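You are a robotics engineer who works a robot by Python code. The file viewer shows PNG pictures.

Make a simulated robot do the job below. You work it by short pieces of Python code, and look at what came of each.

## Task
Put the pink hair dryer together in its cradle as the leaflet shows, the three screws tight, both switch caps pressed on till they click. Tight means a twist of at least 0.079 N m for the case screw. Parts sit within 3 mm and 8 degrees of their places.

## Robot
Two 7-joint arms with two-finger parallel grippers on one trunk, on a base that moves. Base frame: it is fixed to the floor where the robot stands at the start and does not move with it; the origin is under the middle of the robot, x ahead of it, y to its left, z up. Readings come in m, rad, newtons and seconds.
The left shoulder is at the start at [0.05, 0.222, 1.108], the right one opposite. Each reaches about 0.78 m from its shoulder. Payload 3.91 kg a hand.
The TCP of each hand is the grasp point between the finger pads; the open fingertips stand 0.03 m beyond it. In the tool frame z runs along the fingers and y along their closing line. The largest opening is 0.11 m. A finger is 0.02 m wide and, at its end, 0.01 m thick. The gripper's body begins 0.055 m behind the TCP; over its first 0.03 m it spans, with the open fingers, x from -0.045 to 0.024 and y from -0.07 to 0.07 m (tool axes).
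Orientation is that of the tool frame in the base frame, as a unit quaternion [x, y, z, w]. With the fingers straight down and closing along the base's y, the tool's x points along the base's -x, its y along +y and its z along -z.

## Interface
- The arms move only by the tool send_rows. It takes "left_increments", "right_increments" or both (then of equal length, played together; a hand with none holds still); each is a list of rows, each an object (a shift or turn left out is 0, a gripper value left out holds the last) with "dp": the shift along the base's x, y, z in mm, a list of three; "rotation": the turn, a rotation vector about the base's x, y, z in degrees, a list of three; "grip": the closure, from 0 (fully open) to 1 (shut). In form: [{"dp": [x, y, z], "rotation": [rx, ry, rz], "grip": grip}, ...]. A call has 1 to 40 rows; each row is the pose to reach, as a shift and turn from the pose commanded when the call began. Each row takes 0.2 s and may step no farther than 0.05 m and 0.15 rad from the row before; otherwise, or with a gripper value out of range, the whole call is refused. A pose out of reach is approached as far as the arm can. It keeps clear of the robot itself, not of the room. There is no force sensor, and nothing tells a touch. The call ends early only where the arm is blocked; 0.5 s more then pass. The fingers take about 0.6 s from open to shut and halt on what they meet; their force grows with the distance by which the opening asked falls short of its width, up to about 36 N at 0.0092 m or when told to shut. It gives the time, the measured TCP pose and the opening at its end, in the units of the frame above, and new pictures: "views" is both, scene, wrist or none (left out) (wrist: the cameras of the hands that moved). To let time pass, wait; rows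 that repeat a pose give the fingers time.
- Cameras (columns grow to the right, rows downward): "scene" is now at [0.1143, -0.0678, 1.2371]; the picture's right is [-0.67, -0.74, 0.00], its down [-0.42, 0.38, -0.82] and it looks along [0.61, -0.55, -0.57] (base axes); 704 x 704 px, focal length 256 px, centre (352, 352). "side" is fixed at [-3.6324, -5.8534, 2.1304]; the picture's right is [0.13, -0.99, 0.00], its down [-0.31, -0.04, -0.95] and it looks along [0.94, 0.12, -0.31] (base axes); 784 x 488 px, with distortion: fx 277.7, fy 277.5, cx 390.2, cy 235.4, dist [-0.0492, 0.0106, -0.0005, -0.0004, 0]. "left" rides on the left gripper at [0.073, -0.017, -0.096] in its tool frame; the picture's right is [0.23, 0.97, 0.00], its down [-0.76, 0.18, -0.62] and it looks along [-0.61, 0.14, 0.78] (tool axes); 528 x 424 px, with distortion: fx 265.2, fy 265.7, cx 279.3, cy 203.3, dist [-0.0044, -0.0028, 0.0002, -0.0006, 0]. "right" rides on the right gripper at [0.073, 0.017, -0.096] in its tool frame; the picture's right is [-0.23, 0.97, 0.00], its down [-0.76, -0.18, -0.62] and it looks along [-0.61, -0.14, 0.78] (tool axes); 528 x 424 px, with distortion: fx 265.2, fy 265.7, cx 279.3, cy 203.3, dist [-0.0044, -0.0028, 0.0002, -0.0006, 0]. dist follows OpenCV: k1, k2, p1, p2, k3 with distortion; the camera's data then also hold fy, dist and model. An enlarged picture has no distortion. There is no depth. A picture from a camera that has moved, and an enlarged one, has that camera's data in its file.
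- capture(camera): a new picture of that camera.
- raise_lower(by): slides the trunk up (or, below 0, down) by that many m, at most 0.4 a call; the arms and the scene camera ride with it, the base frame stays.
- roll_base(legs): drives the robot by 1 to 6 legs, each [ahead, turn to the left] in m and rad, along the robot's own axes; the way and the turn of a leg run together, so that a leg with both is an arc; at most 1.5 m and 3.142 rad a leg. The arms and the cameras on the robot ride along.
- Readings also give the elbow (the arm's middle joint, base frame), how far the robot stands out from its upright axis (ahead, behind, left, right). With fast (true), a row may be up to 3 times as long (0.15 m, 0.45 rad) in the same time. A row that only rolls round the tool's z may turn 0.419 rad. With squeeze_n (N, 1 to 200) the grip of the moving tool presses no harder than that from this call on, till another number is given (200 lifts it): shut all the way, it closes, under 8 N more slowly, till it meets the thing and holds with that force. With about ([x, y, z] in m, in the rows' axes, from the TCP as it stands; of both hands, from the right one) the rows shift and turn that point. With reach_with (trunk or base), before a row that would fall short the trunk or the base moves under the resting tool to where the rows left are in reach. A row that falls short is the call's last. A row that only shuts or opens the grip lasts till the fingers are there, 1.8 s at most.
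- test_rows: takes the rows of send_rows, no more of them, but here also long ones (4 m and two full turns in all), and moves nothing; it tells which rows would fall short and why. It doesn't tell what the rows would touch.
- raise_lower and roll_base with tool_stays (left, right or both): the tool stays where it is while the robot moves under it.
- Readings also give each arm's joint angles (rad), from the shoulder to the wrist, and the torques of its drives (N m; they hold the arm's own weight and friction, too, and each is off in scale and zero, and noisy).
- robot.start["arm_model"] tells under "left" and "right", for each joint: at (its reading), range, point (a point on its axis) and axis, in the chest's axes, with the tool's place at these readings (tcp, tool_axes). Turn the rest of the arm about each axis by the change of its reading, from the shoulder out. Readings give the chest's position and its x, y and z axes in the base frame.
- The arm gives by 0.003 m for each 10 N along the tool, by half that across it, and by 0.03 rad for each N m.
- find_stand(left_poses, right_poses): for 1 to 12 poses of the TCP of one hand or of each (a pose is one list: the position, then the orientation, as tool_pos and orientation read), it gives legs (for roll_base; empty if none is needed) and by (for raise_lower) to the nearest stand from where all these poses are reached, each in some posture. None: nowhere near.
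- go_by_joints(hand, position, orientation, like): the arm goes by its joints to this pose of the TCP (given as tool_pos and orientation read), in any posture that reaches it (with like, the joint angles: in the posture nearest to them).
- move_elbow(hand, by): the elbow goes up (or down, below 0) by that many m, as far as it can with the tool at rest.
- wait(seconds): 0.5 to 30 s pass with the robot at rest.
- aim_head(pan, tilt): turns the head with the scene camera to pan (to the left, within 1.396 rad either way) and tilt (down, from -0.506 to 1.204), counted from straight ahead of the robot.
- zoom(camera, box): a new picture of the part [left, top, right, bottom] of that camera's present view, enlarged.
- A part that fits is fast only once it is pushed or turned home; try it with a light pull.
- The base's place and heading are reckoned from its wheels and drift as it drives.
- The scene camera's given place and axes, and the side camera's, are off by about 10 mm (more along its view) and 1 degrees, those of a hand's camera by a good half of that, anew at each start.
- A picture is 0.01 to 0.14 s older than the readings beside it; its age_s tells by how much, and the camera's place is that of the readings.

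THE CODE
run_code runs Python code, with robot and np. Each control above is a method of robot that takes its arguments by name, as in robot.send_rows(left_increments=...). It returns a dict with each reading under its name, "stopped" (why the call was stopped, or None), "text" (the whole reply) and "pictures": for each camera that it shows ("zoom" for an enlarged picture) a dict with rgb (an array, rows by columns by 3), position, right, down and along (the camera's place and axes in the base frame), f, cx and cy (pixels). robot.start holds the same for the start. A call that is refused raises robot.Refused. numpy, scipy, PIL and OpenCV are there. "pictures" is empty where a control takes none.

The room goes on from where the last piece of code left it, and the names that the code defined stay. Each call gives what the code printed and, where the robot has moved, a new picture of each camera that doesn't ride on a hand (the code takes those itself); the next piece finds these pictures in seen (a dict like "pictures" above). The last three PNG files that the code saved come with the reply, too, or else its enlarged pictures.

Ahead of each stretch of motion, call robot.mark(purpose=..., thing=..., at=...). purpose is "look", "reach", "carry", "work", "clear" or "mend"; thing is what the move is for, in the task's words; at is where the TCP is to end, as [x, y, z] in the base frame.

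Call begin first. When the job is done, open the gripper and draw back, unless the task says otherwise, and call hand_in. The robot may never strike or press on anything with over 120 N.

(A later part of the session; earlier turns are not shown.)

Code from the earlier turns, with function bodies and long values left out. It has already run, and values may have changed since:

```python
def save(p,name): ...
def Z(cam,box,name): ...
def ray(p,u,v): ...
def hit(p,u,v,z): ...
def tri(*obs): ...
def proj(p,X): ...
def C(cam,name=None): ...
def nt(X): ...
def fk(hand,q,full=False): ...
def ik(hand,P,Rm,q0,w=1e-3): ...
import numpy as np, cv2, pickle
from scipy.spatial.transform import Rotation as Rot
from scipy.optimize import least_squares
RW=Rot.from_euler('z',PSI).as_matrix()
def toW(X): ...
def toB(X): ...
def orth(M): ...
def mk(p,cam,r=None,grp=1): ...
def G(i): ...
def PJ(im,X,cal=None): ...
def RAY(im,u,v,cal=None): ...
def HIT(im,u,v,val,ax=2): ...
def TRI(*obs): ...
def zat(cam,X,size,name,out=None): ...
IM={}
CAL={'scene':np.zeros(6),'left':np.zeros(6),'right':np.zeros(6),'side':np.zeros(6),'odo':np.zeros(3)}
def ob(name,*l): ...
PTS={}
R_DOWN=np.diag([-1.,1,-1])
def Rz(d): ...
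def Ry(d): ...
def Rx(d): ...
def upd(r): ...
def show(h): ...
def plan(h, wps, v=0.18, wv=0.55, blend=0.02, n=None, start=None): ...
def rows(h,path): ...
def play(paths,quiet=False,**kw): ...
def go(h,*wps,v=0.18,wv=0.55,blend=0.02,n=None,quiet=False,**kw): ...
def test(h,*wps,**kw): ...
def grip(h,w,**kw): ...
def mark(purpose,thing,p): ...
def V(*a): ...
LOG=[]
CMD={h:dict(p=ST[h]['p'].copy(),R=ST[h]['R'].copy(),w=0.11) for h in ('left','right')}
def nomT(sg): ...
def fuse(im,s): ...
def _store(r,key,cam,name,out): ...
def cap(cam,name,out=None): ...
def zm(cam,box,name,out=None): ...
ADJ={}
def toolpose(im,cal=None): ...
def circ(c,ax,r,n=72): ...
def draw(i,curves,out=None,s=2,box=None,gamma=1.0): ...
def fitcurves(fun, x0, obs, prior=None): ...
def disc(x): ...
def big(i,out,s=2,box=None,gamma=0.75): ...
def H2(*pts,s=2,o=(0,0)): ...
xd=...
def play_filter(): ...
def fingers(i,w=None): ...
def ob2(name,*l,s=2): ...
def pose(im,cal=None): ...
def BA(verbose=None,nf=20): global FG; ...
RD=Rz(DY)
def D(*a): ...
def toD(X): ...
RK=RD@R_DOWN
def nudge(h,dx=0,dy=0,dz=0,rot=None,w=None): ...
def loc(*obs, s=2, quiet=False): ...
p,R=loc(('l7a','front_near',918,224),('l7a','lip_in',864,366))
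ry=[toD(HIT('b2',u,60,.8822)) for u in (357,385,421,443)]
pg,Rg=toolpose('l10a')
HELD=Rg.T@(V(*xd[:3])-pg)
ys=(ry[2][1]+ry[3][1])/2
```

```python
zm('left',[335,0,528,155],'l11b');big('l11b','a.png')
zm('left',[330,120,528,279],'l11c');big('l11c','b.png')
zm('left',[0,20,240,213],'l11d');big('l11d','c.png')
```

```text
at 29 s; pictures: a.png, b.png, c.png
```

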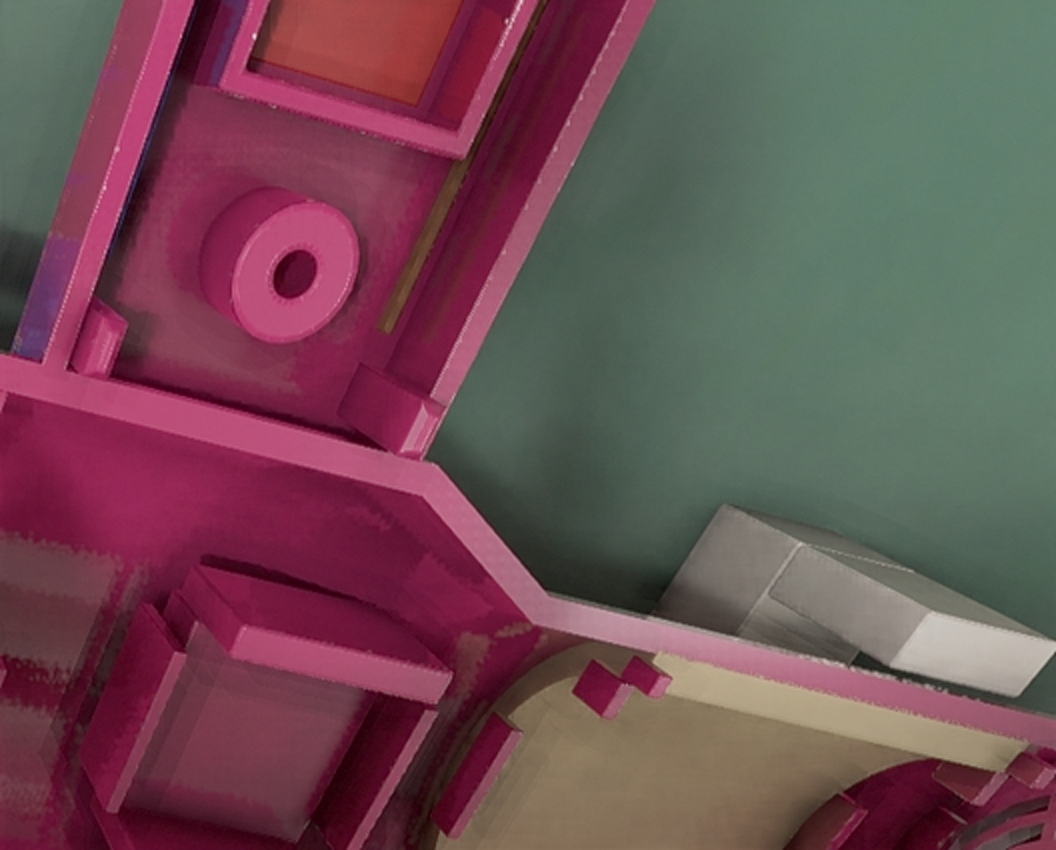

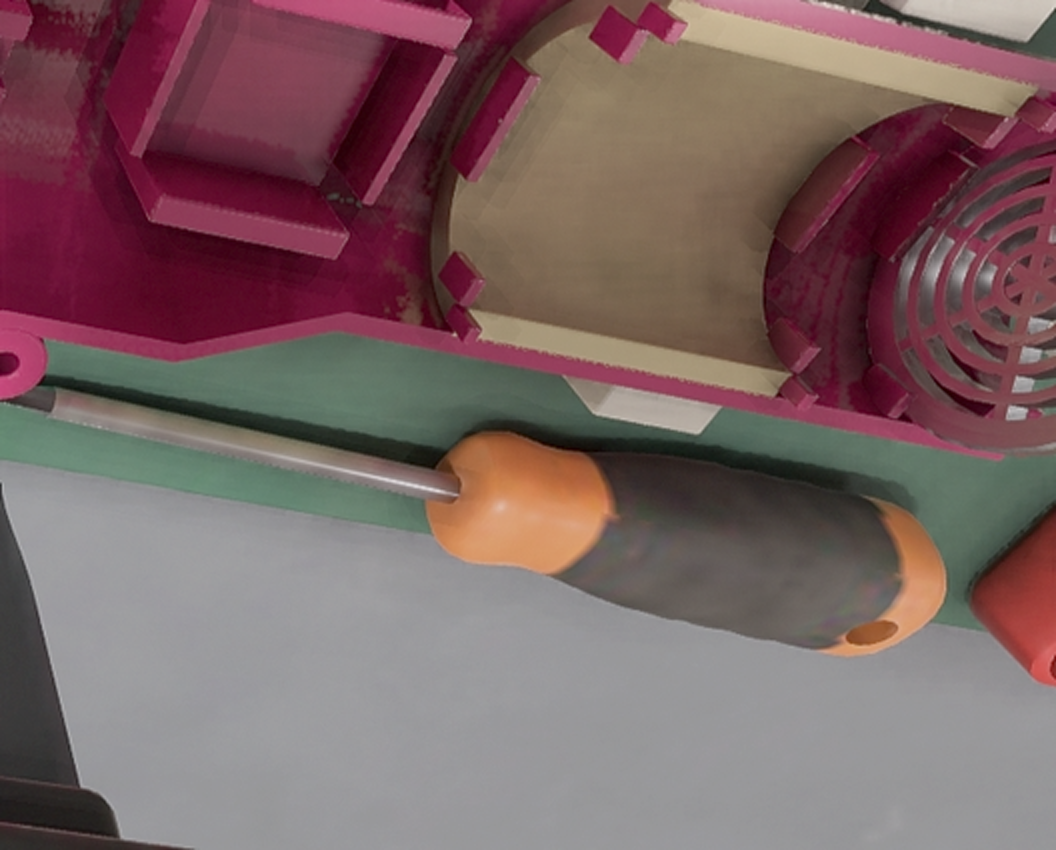

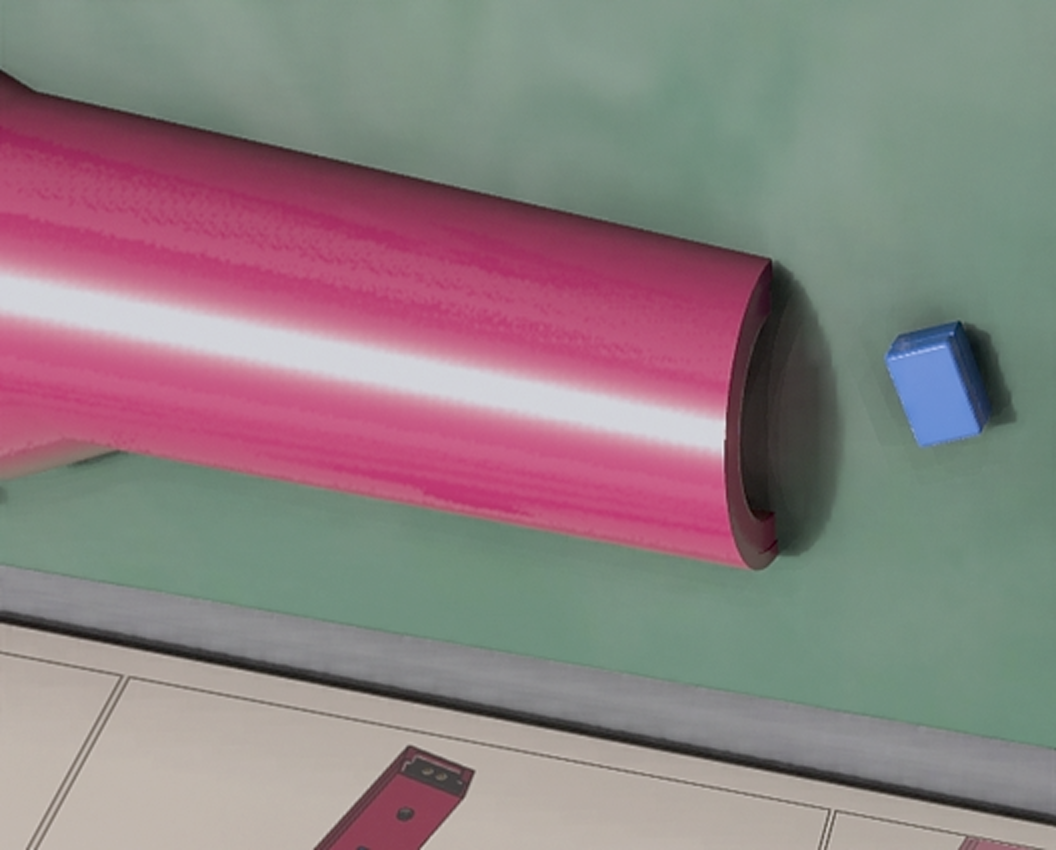

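```python
ob2('boss1',('l11b',295,270));ob2('ear',('l11a',741,834));ob2('rear_near',('l11a',483,106));ob2('kink_f2',('l11a',915,834),('l11c',178,360));ob2('kink_f1',('l11c',334,334))
ob2('ms_nl',('l11b',452,676));ob2('ms_nr',('l11b',239,628));ob2('ms_fr',('l11c',149,221),('l11a',887,694));ob2('ms_fl',('l11c',334,259));ob2('fpost_l',('l11c',698,434));ob2('fpost_r',('l11c',591,413))
ob2('rpost_nr',('l11a',598,41));ob('rpost_nr',('l2b',126,76),('l1a',112,66),('b2',474,252),('l2c',213,378))
ob2('rpost_nl',('l11a',765,85));ob('rpost_nl',('l2b',217,93),('l1a',182,81),('b2',405,252),('l2c',290,393))
BA(['front','rear','ms_','kink','ear','boss','rpost'])
for n in ['front_near','front_far','rear_near','rear_far','boss1','boss2','ear','ms_nr','ms_nl','ms_fl','ms_fr']: print(n,toD(PTS[n]).round(1))
for nm,uv in dict(A1=(526,155),A2=(540,158),A3=(531,200),B1=(584,169),B2=(598,172),B3=(574,210),C1=(683,195),C2=(697,198),D1=(755,212),D2=(769,216)).items(): print(nm,toD(HIT('l11a',*H2(uv)[0],.8822)).round(1))
p,R=toolpose('l11a');print(toD(p),np.degrees(Rot.from_matrix(R@RK.T).as_rotvec()))
x0=np.r_[(p+R@V(-0.4,0,42.3))*1e3,37.3,4,-1.05,0]
xh=fitcurves(disc,x0,[('l11a',0,H2((546,274),(545,380),(520,560),(497,700),(480,430),(445,590))),('l11a',1,H2((578,280),(589,340),(575,530),(545,700)))],[1,1,.3,.05,.1,.5,.5]);print(xh,toD(V(*xh[:3])))
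draw('l11a',disc(xh)+fingers('l11a'),'a.png',gamma=.7);
```

```text
scene [0.15 0.08 0.48] [-5.1  6.8 10.5] sd [0.1  0.12 0.08] [1.  1.1 1.3]
left [-0.31 -0.25  0.46] [-0.9  0.3  6.1] sd [0.13 0.11 0.08] [0.3 0.6 1.2]
right [ 0.32 -0.13  0.01] [-2.4 -1.5 -7.2] sd [0.29 0.24 0.13] [3.2 3.2 2.2]
fg [ 9.5073  0.8492 29.9313] rms 0.63 {'left_2': [-0.01, 0.01, -0.01, 0.1, -0.1, -0.1], 'left_5': [0.08, 0.01, -0.05, -0.1, 0.8, -0.0], 'left_11': [0.01, -0.02, -0.05, 0.2, 0.1, -0.1]}
boss1 [431.8 -68.7 882.8] [0.7 0.4 1.3] {}
boss2 [339.4 -66.9 883.2] [0.8 0.4 1.6] {}
ear [535.5 -70.8 882.7] [0.8 0.5 1.4] {}
rear_near [ 445.5 -130.8  882.1] [0.7 0.4 1.4] {}
rear_far [ 527.6 -132.4  883.1] [1.2 0.7 1.5] {}
front_near [461.2  99.6 882.1] [0.7 0.5 1.4] {}
front_far [521.   98.8 883.3] [1.4 0.6 1.7] {}
ms_nr [470.  -57.3 882.1] [0.7 0.4 1.3] {}
ms_nl [470.1 -27.6 882.4] [0.7 0.5 1.3] {'b1': 3.0}
ms_fl [507.7 -28.5 882.6] [0.7 0.5 1.3] {}
ms_fr [506.9 -57.9 882.6] [0.7 0.5 1.3] {}
kink_f1 [519.9 -22.4 882.9] [0.7 0.5 1.3] {}
kink_f2 [529.3 -44.3 883.2] [0.8 0.5 1.3] {'l6b': 2.1}
rpost_nr [ 437.4 -119.2  880.9] [0.7 0.4 1.4] {'l11a': 2.2}
rpost_nl [437.5 -99.5 881. ] [0.7 0.5 1.4] {'l11a': 2.9, 'l1a': 2.3}
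front_near [-30.3 168.8  -0.1]
front_far [ 29.6 169.    1.1]
rear_near [-41.7 -61.9  -0.1]
rear_far [ 40.3 -62.    0.9]
boss1 [-56.6  -0.1   0.6]
boss2 [-149.     0.1    1. ]
ear [47.1 -0.2  0.5]
ms_nr [-18.7  12.   -0.1]
ms_nl [-19.   41.8   0.2]
ms_fl [18.5 41.5  0.4]
ms_fr [18.3 12.1  0.4]
A1 [-38.1 -55.9  -0. ]
A2 [-38.1 -54.3  -0. ]
A3 [-33.7 -54.2  -0. ]
B1 [-38.1 -49.1  -0. ]
B2 [-38.2 -47.4  -0. ]
B3 [-33.7 -49.1  -0. ]
C1 [-38.  -37.1  -0. ]
C2 [-38.  -35.4  -0. ]
D1 [-38.1 -28.3  -0. ]
D2 [-38.  -26.6  -0. ]
[  0.6829 -52.682   87.4526] [ 0.2565 -0.0461  0.0404]
res [ 1.1  0.1 -0.6  0.7 -0.  -0.1 -0.4 -1.8 -0.   0.2  0.1 -0.5 -0.1 -0.  -0.6  0.7  0.3]
sd [0.2  0.13 0.3  0.05 0.09 0.27 0.16]
[ 488.6737 -122.717   927.3383   37.2999    3.9435   -0.6775    0.16  ] [  1.2452 -53.0031  45.1383]
at 29 s; pictures: a.png
```

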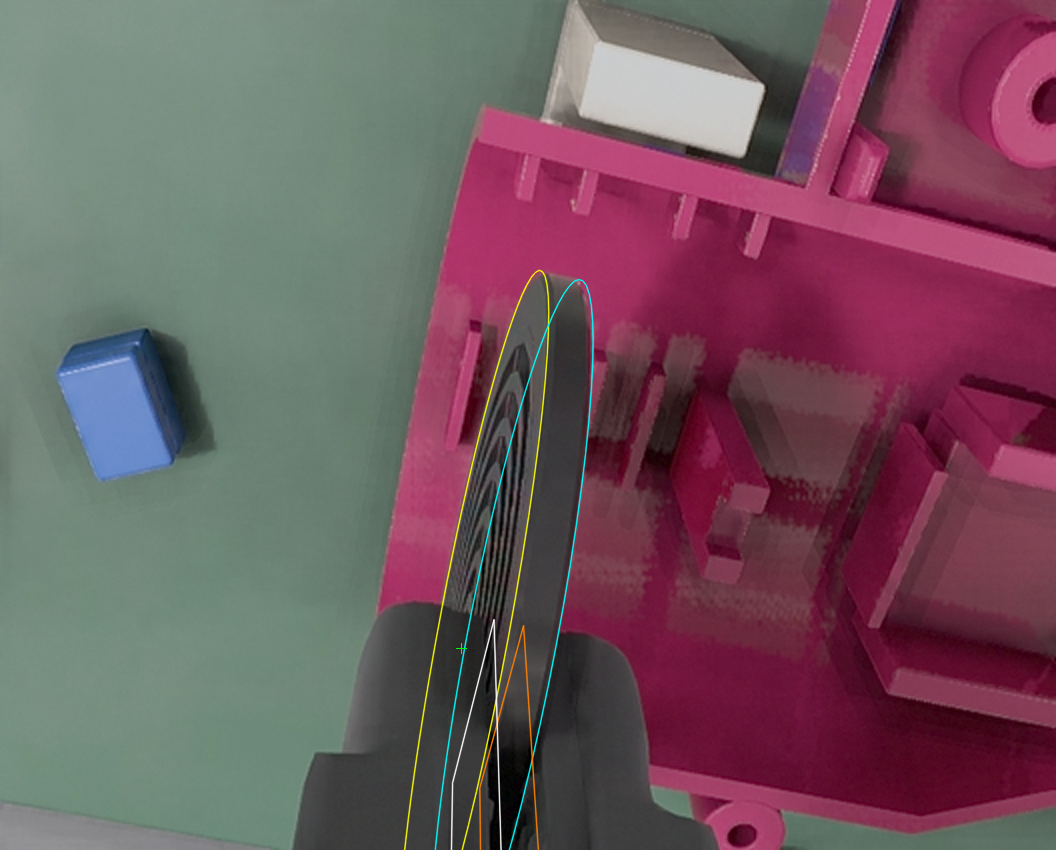

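```python
OD=V(487.9,-69.8,882.5)
go('left',nudge('left',-1.5,1.2,-26),v=0.06)
zm('left',[205,35,375,171],'l12a')
draw('l12a',[circ(D(0,-53.6,19),RD[:,1],.0373),circ(D(0,-49.6,19),RD[:,1],.0373),np.array([D(-37.6,-54.2,0),D(-33.2,-54.2,0)]),np.array([D(-37.6,-49,0),D(-33.2,-49,0)]),PTS['rear_near']],'a.png',gamma=.7);
```

```text
left t 30.7 p [ 486.8 -118.3  945.2] err [0.8 2.1 1. ] rerr [0.23 0.04 0.09] w 2.9 q [ 1.7  -0.28 -1.71  0.79 -1.36  1.54 -2.1 ] chest [  -0.4    0.4 1107.8]
at 31 s; pictures: scene, side, a.png
```

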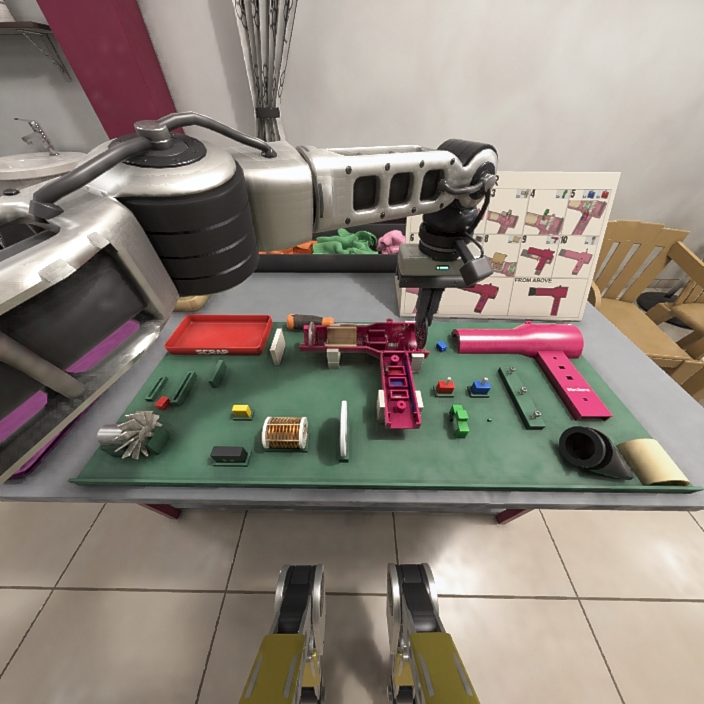

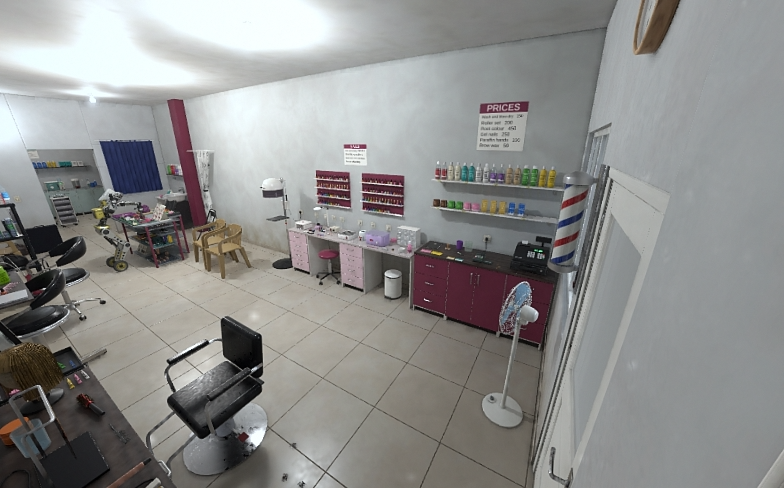

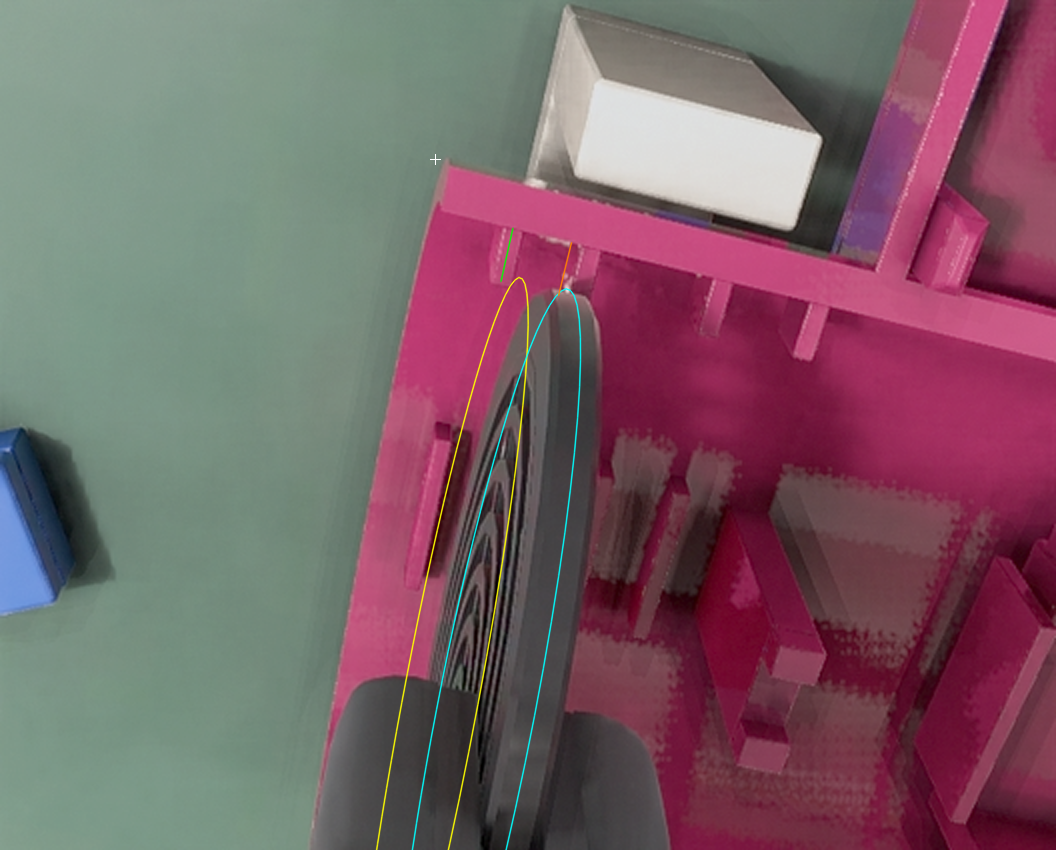

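```python
p0,R0_=toolpose('l11a');HELD=R0_.T@(V(*xh[:3])-p0);print(HELD*1e3)
p,R=loc(('l12a','rear_near',447,164),('l12a','rpost_nr',600,78),('l12a','rpost_nl',823,137))
print(toD(p+R@HELD))
c=toD(p+R@HELD)
go('left',nudge('left',-c[0]*0.7,-51.6-c[1],-2),v=0.02)
zm('left',[205,35,375,171],'l13a')
draw('l13a',[circ(D(0,-53.6,17),RD[:,1],.0373),circ(D(0,-49.6,17),RD[:,1],.0373),np.array([D(-37.6,-54.2,0),D(-33.2,-54.2,0)]),np.array([D(-37.6,-49,0),D(-33.2,-49,0)]),PTS['rear_near']],'a.png',gamma=.7);
```

```text
[-0.5314 -0.5115 42.3128]
adj [-0.01  0.   -0.01] [-0.19 -0.76  0.87] res [-1.3 -1.2 -0.1  1.3  1.3 -0.1]
tool in D [ -0.74 -49.94  63.17] rot [ 0.21 -0.    0.11] cmd [ -1.   -50.57  61.7 ]
[ -0.2057 -50.294   20.8597]
left t 31.3 p [ 485.2 -122.   942.2] err [-0.9 -0.3  0. ] rerr [ 0.23  0.04 -0.16] w 2.9 q [ 1.7  -0.29 -1.71  0.78 -1.36  1.54 -2.1 ] chest [  -0.3    0.3 1107.8]
at 31 s; pictures: scene, side, a.png
```

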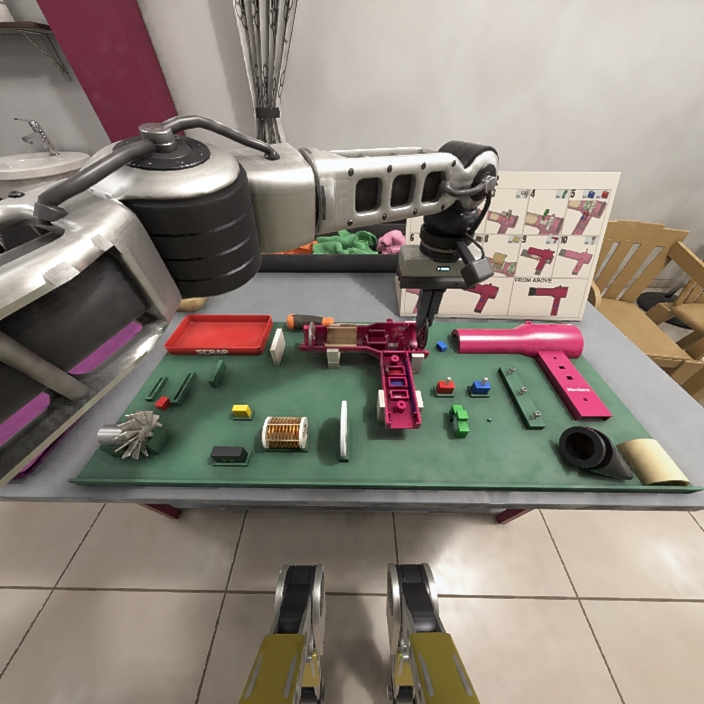

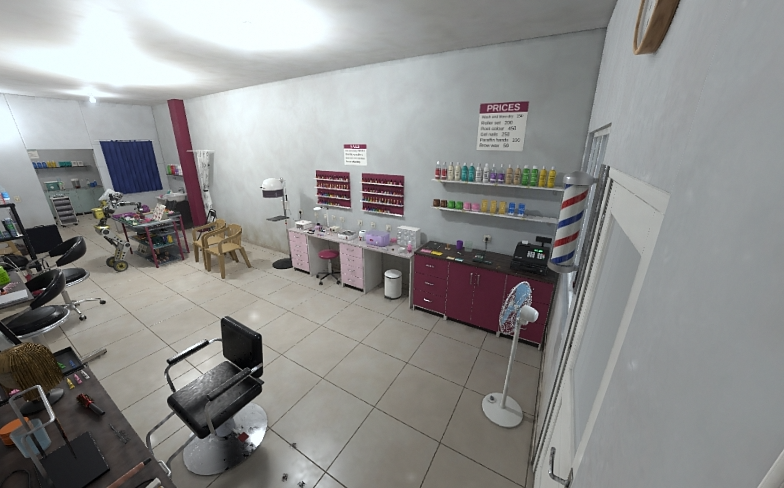

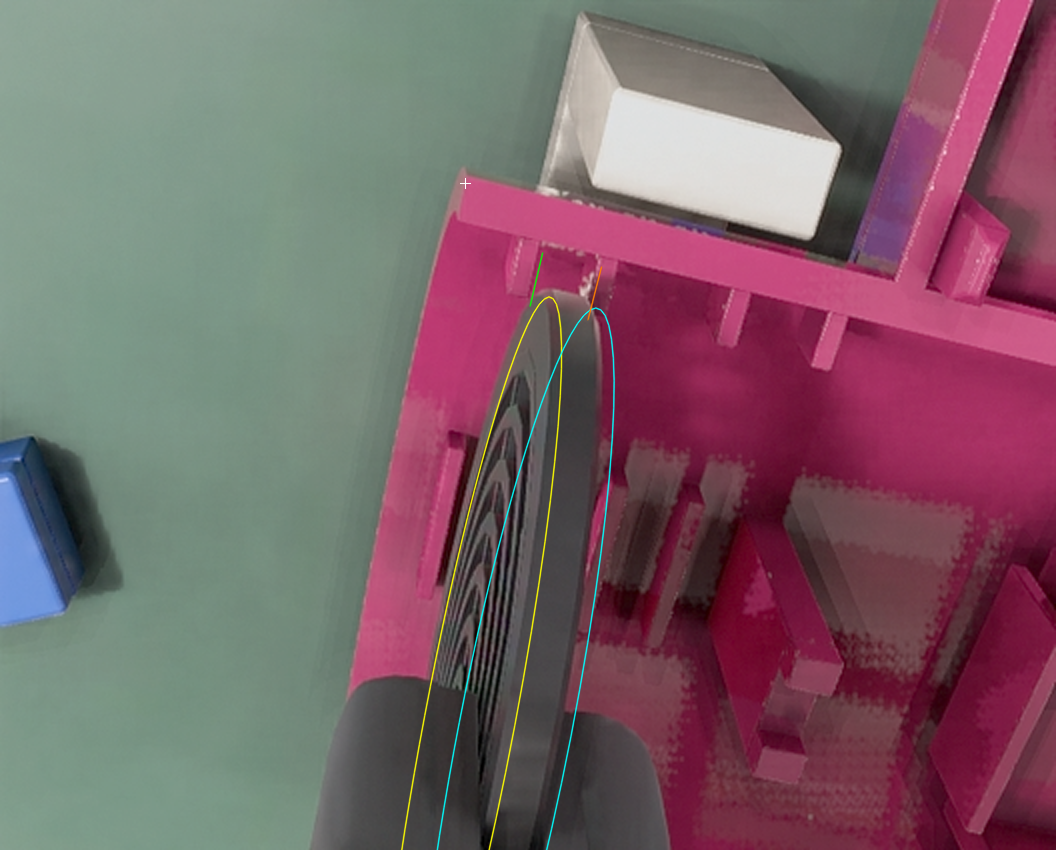

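```python
p,R=loc(('l13a','rear_near',464,174),('l13a','rpost_nr',617,87),('l13a','rpost_nl',842,147))
c=toD(p+R@HELD);print(c)
go('left',nudge('left',-c[0],-51.6-c[1],-c[2]-0.8),v=0.03)
zm('left',[205,35,375,171],'l14a')
draw('l14a',[circ(D(0,-53.6,0),RD[:,1],.0373),circ(D(0,-49.6,0),RD[:,1],.0373),np.array([D(-37.6,-54.2,0),D(-33.2,-54.2,0)]),np.array([D(-37.6,-49,0),D(-33.2,-49,0)]),PTS['rear_near']],'a.png',gamma=.7);
```

```text
adj [ 0.01 -0.01 -0.  ] [0.52 0.49 1.35] res [-1.6 -1.   0.2  1.6  1.5 -0.3]
tool in D [ -0.83 -51.47  61.3 ] rot [0.25 0.01 0.02] cmd [ -0.86 -51.87  59.7 ]
[ -0.3127 -51.7973  18.9897]
left t 32.7 p [ 486.  -120.5  925.5] err [-0.4  1.   3.1] rerr [ 0.25 -0.07 -0.16] w 2.9 q [ 1.66 -0.29 -1.73  0.78 -1.38  1.51 -2.1 ] chest [  -0.9    0.5 1108. ]
at 33 s; pictures: scene, side, a.png
```

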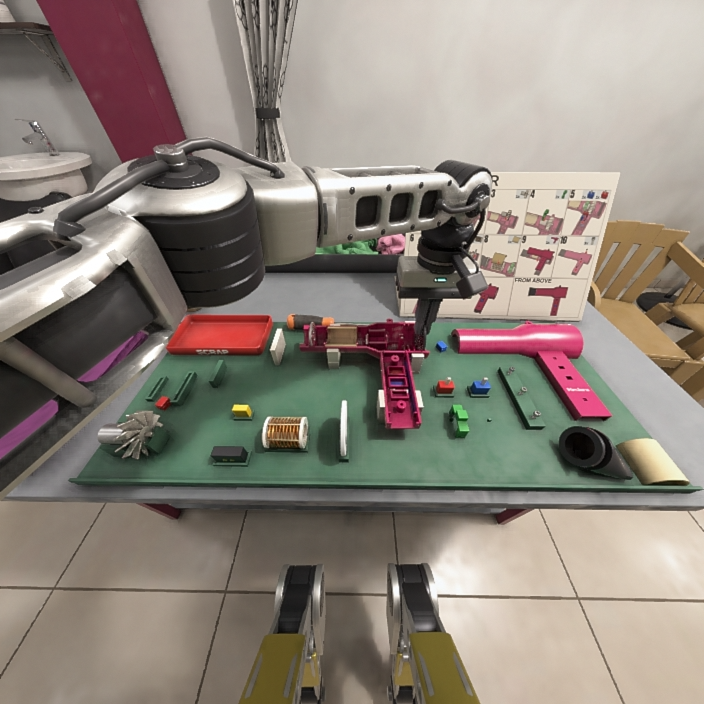

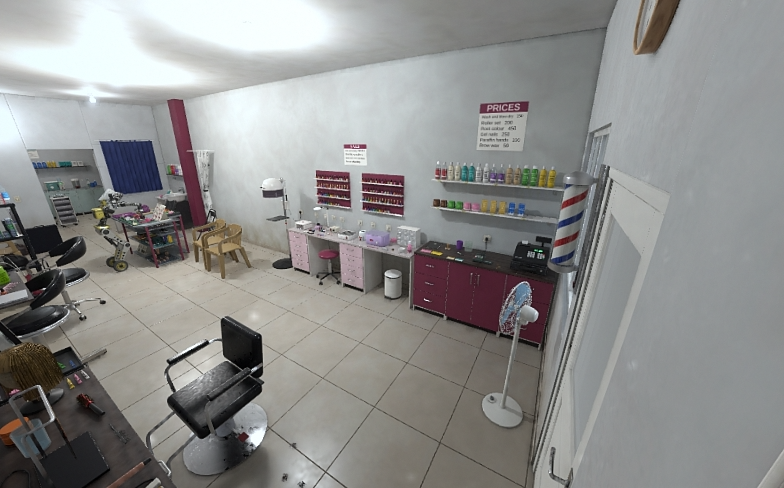

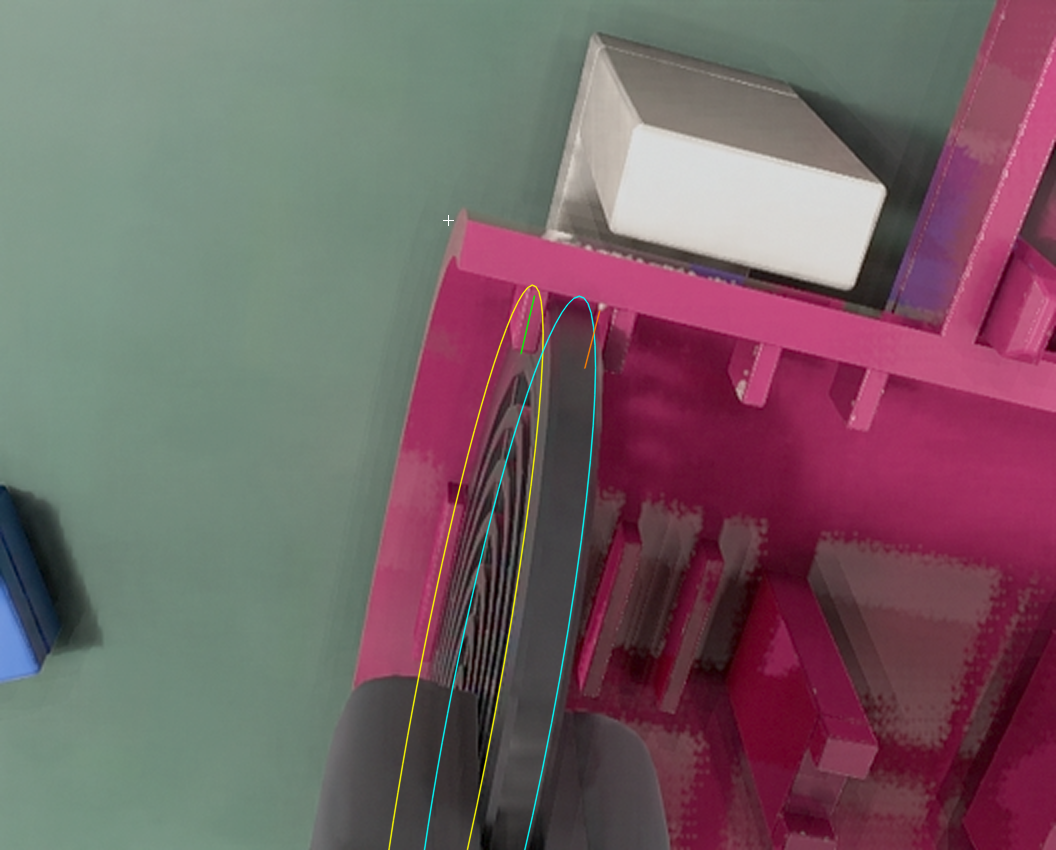

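```python
p,R=loc(('l14a','rear_near',466,220),('l14a','rpost_nr',637,123),('l14a','rpost_nl',887,186))
print(toD(p+R@HELD))
zm('scene',[540,400,657,517],'n1');big('n1','a.png',s=2,box=[60,100,620,520],gamma=0.55)
big('z3','b.png',s=4,box=[420,270,690,410],gamma=0.55)
big('r1a','c.png',s=2,gamma=0.55)
```

```text
adj [-0.01 -0.01 -0.02] [ 0.33 -1.01  0.88] res [-1.3 -1.7  0.1  1.4  1.   0.3]
tool in D [ -0.6  -51.59  44.43] rot [ 0.27 -0.04 -0.07] cmd [ -0.55 -51.68  39.91]
[ -0.0406 -51.9021   2.111 ]
at 33 s; pictures: a.png, b.png, c.png
```

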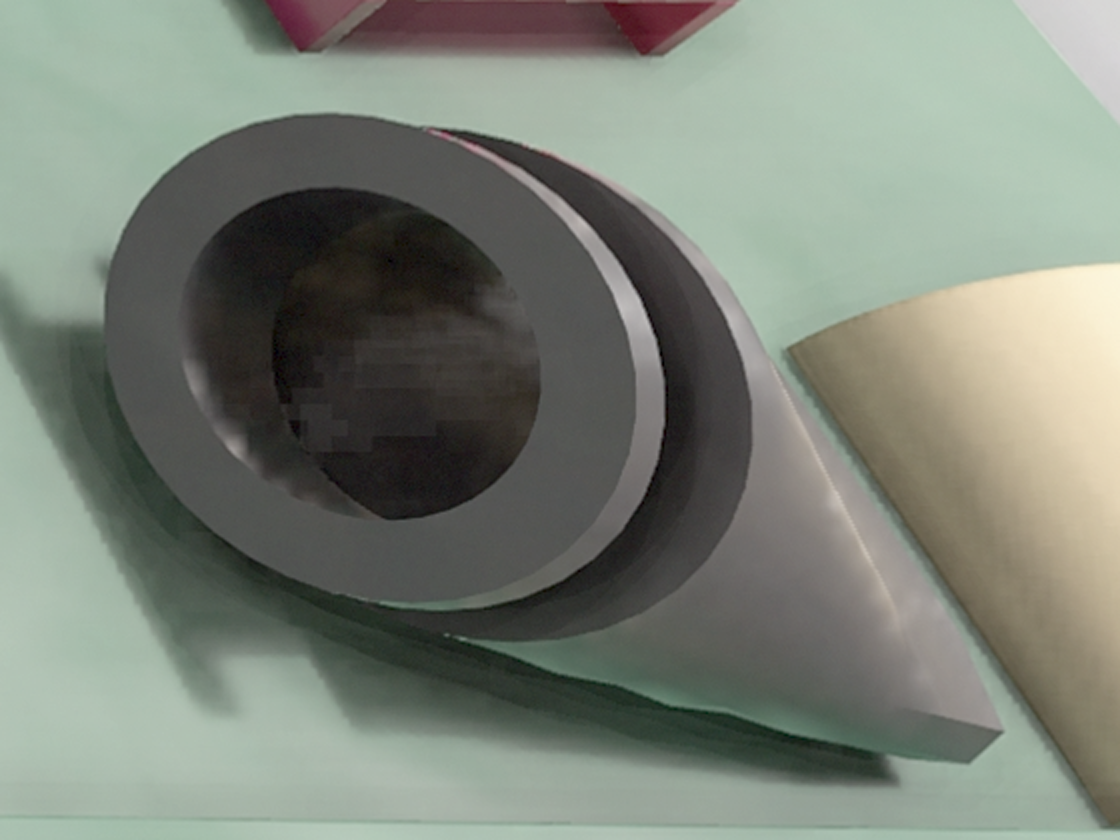

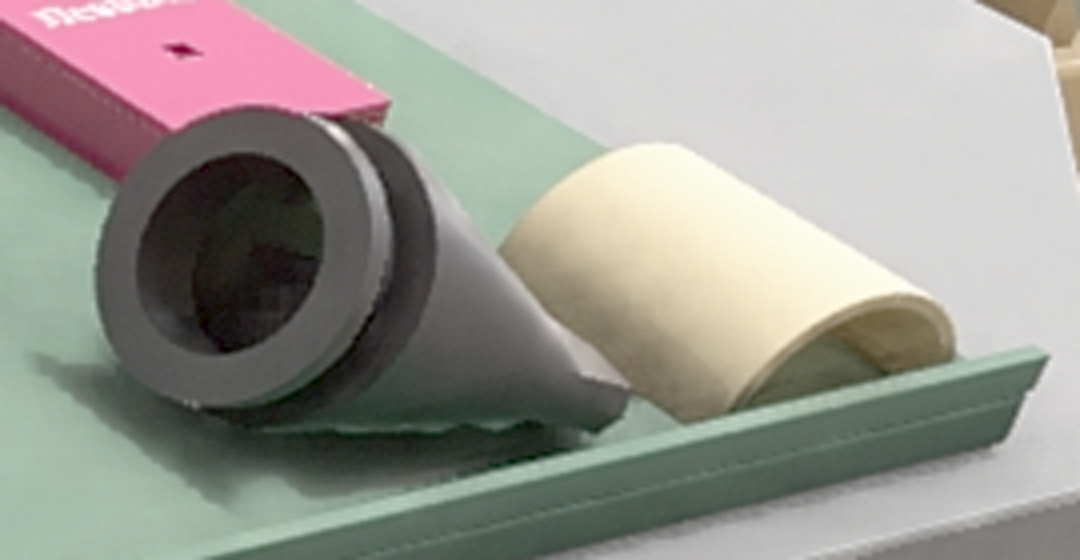

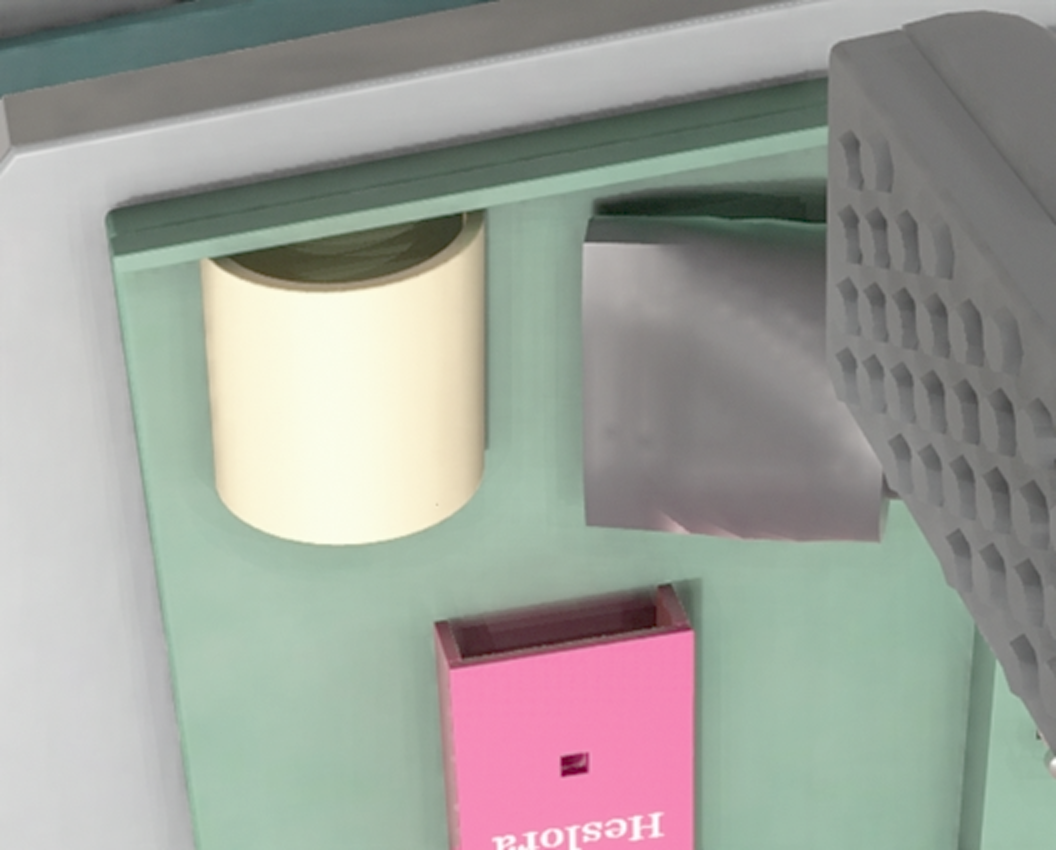

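```python
mark('clear','large dark grille',D(0,-52,100))
grip('left',0.016)
mark('reach','motor with fan',V(304,345,965))
go('left',nudge('left',0,0,55),(V(430,100,990),RK,0.03),(V(325,345,965),RK,0.06),v=0.22)
zat('scene',D(0,-40,5),0.1,'s15');draw('s15',[circ(D(0,-53.6,0),RD[:,1],.0373),circ(D(0,-49.6,0),RD[:,1],.0373),PTS['rear_near'],PTS['rear_far'],PTS['ear']],'a.png',s=3,box=[200,190,520,500],gamma=.7)
cap('left','L15','b.png')
def nzR(x): return Rz(x[3])@Rx(x[4])@Ry(x[5])   # nozzle frame: +y from flange to mouth
def noz(x):
    c=V(*x[:3]);R=nzR(x);a=R[:,1];rf,tf,ri,sb,rb,L,hw,hh=np.array(x[6:14])/1e3
    m=[c+R@np.array([sx*hw,L,sz*hh]) for sx,sz in((1,1),(1,-1),(-1,-1),(-1,1))]
    return [circ(c,a,rf),circ(c+a*tf,a,rf),circ(c,a,ri),circ(c+a*sb,a,rb),m[0],m[1],m[3],np.array(m+[m[0]])]
o1=lambda *p:H2(*p,s=2,o=(60,100)); o2=lambda *p:H2(*p,s=4,o=(420,270))
NOBS=[('n1',0,o1((105,330),(170,165),(330,114),(520,185),(635,380),(590,520),(430,601),(280,570),(160,470))),('n1',1,o1((665,390),(600,545),(620,265),(470,607))),('n1',2,o1((182,320),(330,187),(540,370),(400,520),(250,460))),
('n1',3,o1((752,420),(700,275),(560,165),(690,575),(540,640),(440,632))),('n1',4,o1((1003,733))),('n1',5,o1((970,763))),('r1a',4,H2((583,243))),('r1a',5,H2((590,215))),('r1a',6,H2((586,525))),
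('z3',0,o2((95,280),(150,160),(270,107),(372,230),(320,350),(200,405))),('z3',4,o2((628,388))),('z3',5,o2((595,434)))]
xn=fitcurves(noz,[290,-330,866,180,-20,0,26.5,4,18,16,27.5,75,29,4],NOBS,[30,30,30,30,30,10,3,3,3,5,3,20,5,3]);print(xn)
draw('n1',noz(xn),'c.png',s=2,box=[60,100,620,520],gamma=0.55);
```

```text
left t 33.4 p [ 486.6 -120.5  921.3] err [ 0.2  0.9 -1.1] rerr [ 0.16 -0.2  -0.03] w 15.7 q [ 1.66 -0.29 -1.73  0.79 -1.39  1.5  -2.1 ] chest [  -0.5    0.3 1107.8]
left t 36.9 p [327.6 345.2 963.2] err [ 2.6  0.2 -1.8] rerr [-0.13  0.09 -0.16] w 59.1 q [ 1.87  1.48 -1.71  2.18 -1.46  1.68 -2.45] chest [  -0.3    0.3 1108. ]
res [ 0.4  1.7 -0.2 -1.4  0.5 -1.   0.5  0.3 -0.5  0.9 -2.1  0.5  0.6 -0.6  0.4  0.5  1.  -2.1  0.2 -0.1 -2.6 -0.1  0.7  0.9  2.4  2.6 -9.4 -2.7  0.1 -2.2 -0.7
  2.9  1.5 -1.3 -0.1 -0.7  1.   0.3 -1.4 -0.9  1.8  2.2  5.2 -2.  -0.2  0.9 -0.  -0.1 -0.1 -0.3 -0.1  0.2 -0.1 -0.1  0.1 -0.3  0.8 -0.4]
sd [0.41 0.82 0.89 0.32 0.4  1.21 0.13 0.33 0.13 0.52 0.22 1.05 0.55 0.42]
[ 283.7223 -302.8703  865.5256  178.0851  -22.33     -2.9888   26.2495    4.5075   17.8446   15.3373   27.8716   69.1371   32.902     2.944 ]
at 37 s; pictures: scene, side, a.png, b.png, c.png
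```

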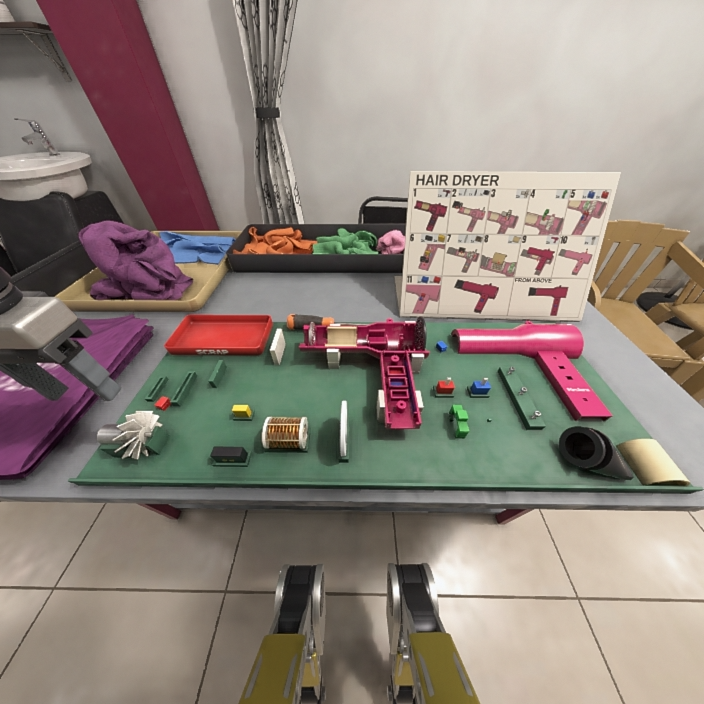

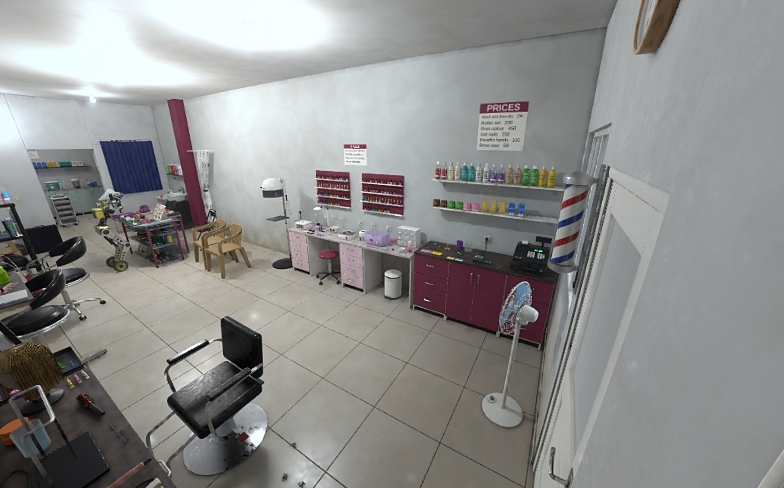

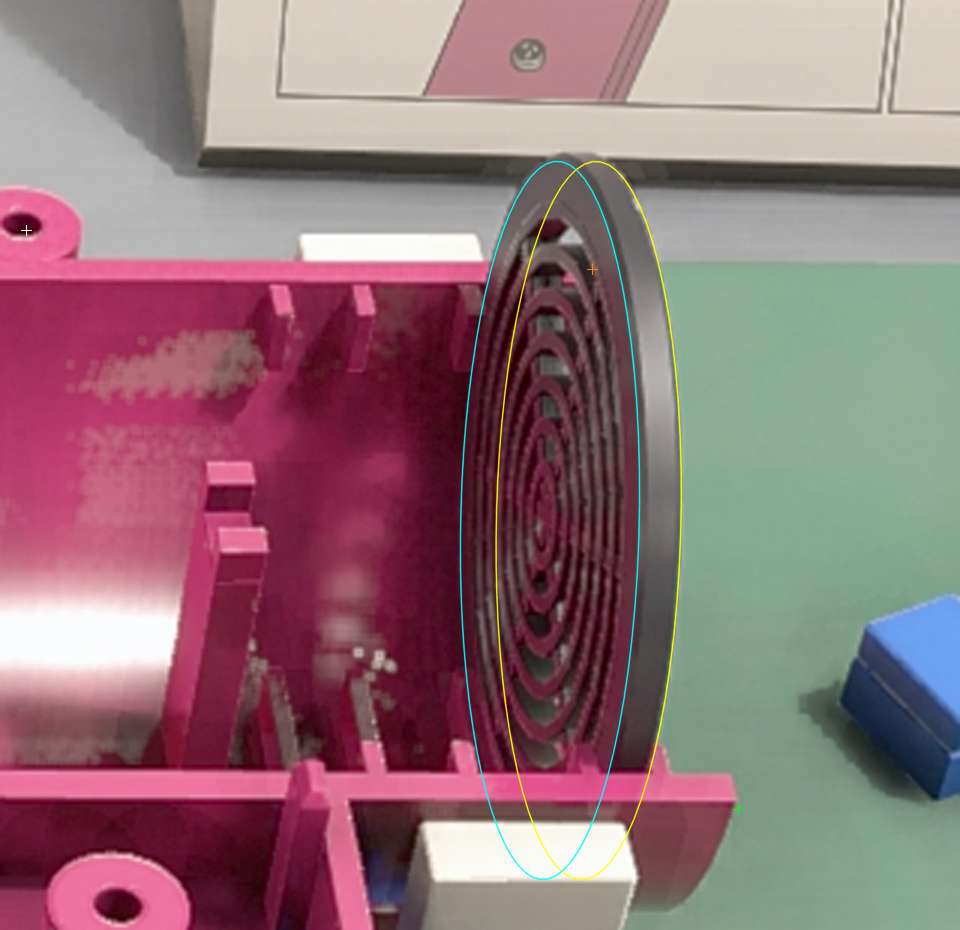

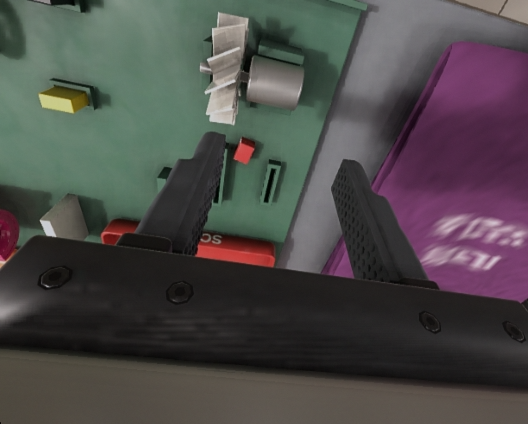

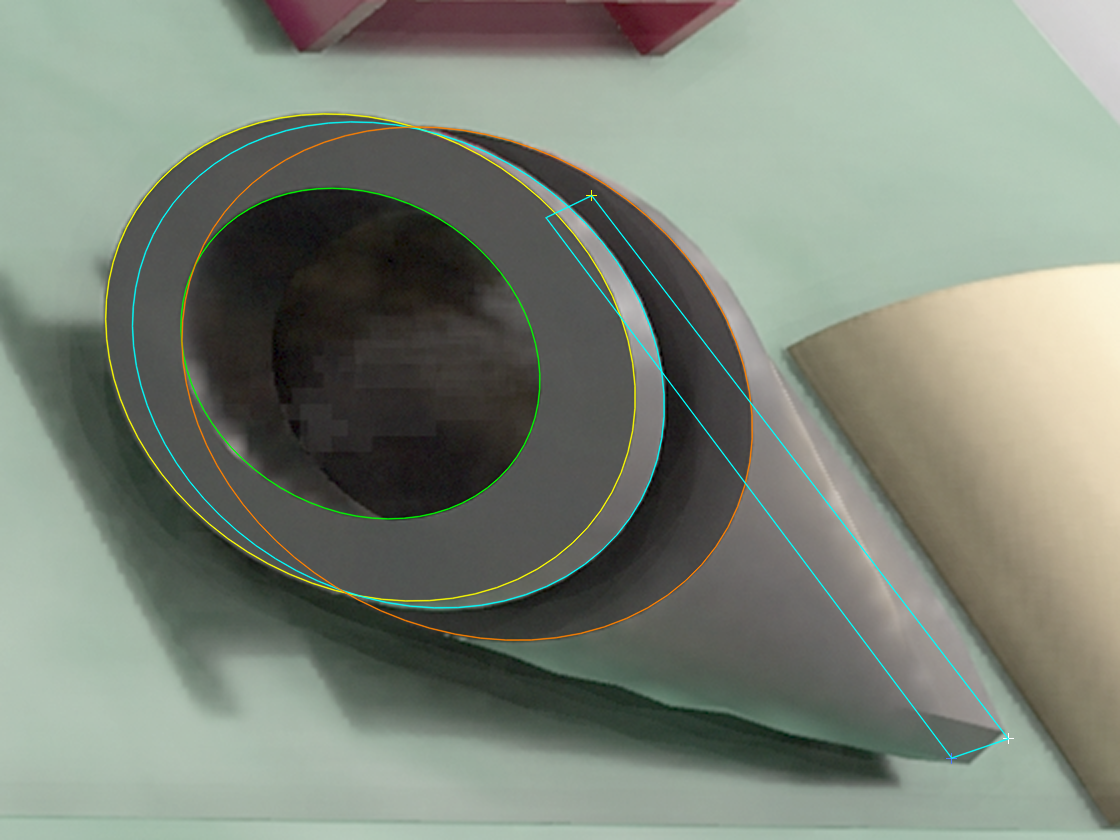

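```python
print('lip',TRI(('r1a',*H2((118,272))[0]),('z3',*o2((1037,347))[0])),TRI(('r1a',*H2((115,257))[0]),('z3',*o2((1050,357))[0])))
print([HIT('b6',300,v,.845)*1e3 for v in (567,585)])
NT=np.array([[0,-1,0],[-1,0,0],[0,0,-1.]])
RN=nzR([0,0,0,178.5,-22,0]);Rg=RN@NT;Pg=V(*xn[:3])+RN@V(0,30,23)
Rp=RD@NT;Pp=D(0,154.5+30,23)
q0=np.array([1.8,0.9,-1.8,2.0,-1.4,1.5,-0.7])
ch=np.array([0,0,1.108])
for nm,P,R in (('hover',Pg+RN@V(0,0,130),Rg),('grasp',Pg,Rg),('mid',V(400,-100,1000),Rz(-180)@R_DOWN),('over',Pp+V(0,0,70),Rp),('place',Pp,Rp)):
    if nm=='mid': q0[6]+=1.5
    if nm=='over': q0[6]+=1.5
    q0,e=ik('right',P-ch,R,q0); print(nm,P*1e3,q0.round(2),round(e,4),fk('right',q0,True)[2][3].round(2))
    if nm=='hover': qh=q0.copy()
```

```text
lip (array([ 0.2382, -0.4507,  0.8413]), [0.22, 0.22]) (array([ 0.2353, -0.4508,  0.8408]), [0.3, 0.3])
[array([ 240.4464, -330.631 ,  845.    ]), array([ 235.7311, -327.2645,  845.    ])]
hover [ 281.4939 -387.9715  996.1466] [ 1.94  1.79 -1.65  2.06 -1.14  1.72 -1.18] 0.0 [ 0.01 -0.52 -0.02]
grasp [ 282.7687 -339.2893  875.6127] [ 1.75  1.75 -1.94  2.19 -1.36  1.26 -1.17] 0.0 [ 0.02 -0.52 -0.01]
mid [ 400. -100. 1000.] [ 2.01  0.57 -1.82  1.87 -1.22  1.46  1.24] 0.0 [ 0.29 -0.37  0.11]
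over [491.2809 114.669  975.5   ] [ 1.81 -0.28 -1.8   0.77 -1.2   1.53  2.6 ] 0.0 [ 0.32 -0.12  0.06]
place [491.2809 114.669  905.5   ] [ 1.69 -0.28 -1.87  0.8  -1.26  1.41  2.62] 0.0 [ 0.33 -0.12  0.03]
at 37 s; pictures: none, as the robot has not moved
```

```python
def byjoints(h,P,R,like):
    r=robot.go_by_joints(hand=h,position=[float(x) for x in toB(P)],orientation=[float(x) for x in Rot.from_matrix(RW@R).as_quat()],like=[float(x) for x in like])
    upd(r);LOG.append(r['text']);CMD[h]=dict(p=np.array(P),R=R,w=CMD[h]['w']);print('stopped',r['stopped']);show(h);return r
mark('reach','black nozzle',Pg)
r=byjoints('right',Pg+RN@V(0,0,120),Rg,qh)
cap('right','R2','a.png')
zat('right',V(*xn[:3])+RN@V(0,30,0),0.14,'r2a');draw('r2a',noz(xn),'b.png',gamma=.6);
```

```text
Traceback (most recent call last):
  File "code47", line 6, in <module>
    r=byjoints('right',Pg+RN@V(0,0,120),Rg,qh)
  File "code47", line 3, in byjoints
    r=robot.go_by_joints(hand=h,position=[float(x) for x in toB(P)],orientation=[float(x) for x in Rot.from_matrix(RW@R).as_quat()],like=[float(x) for x in like])
Refused: it found no way there; nothing moved
at 37 s; pictures: scene, side
```

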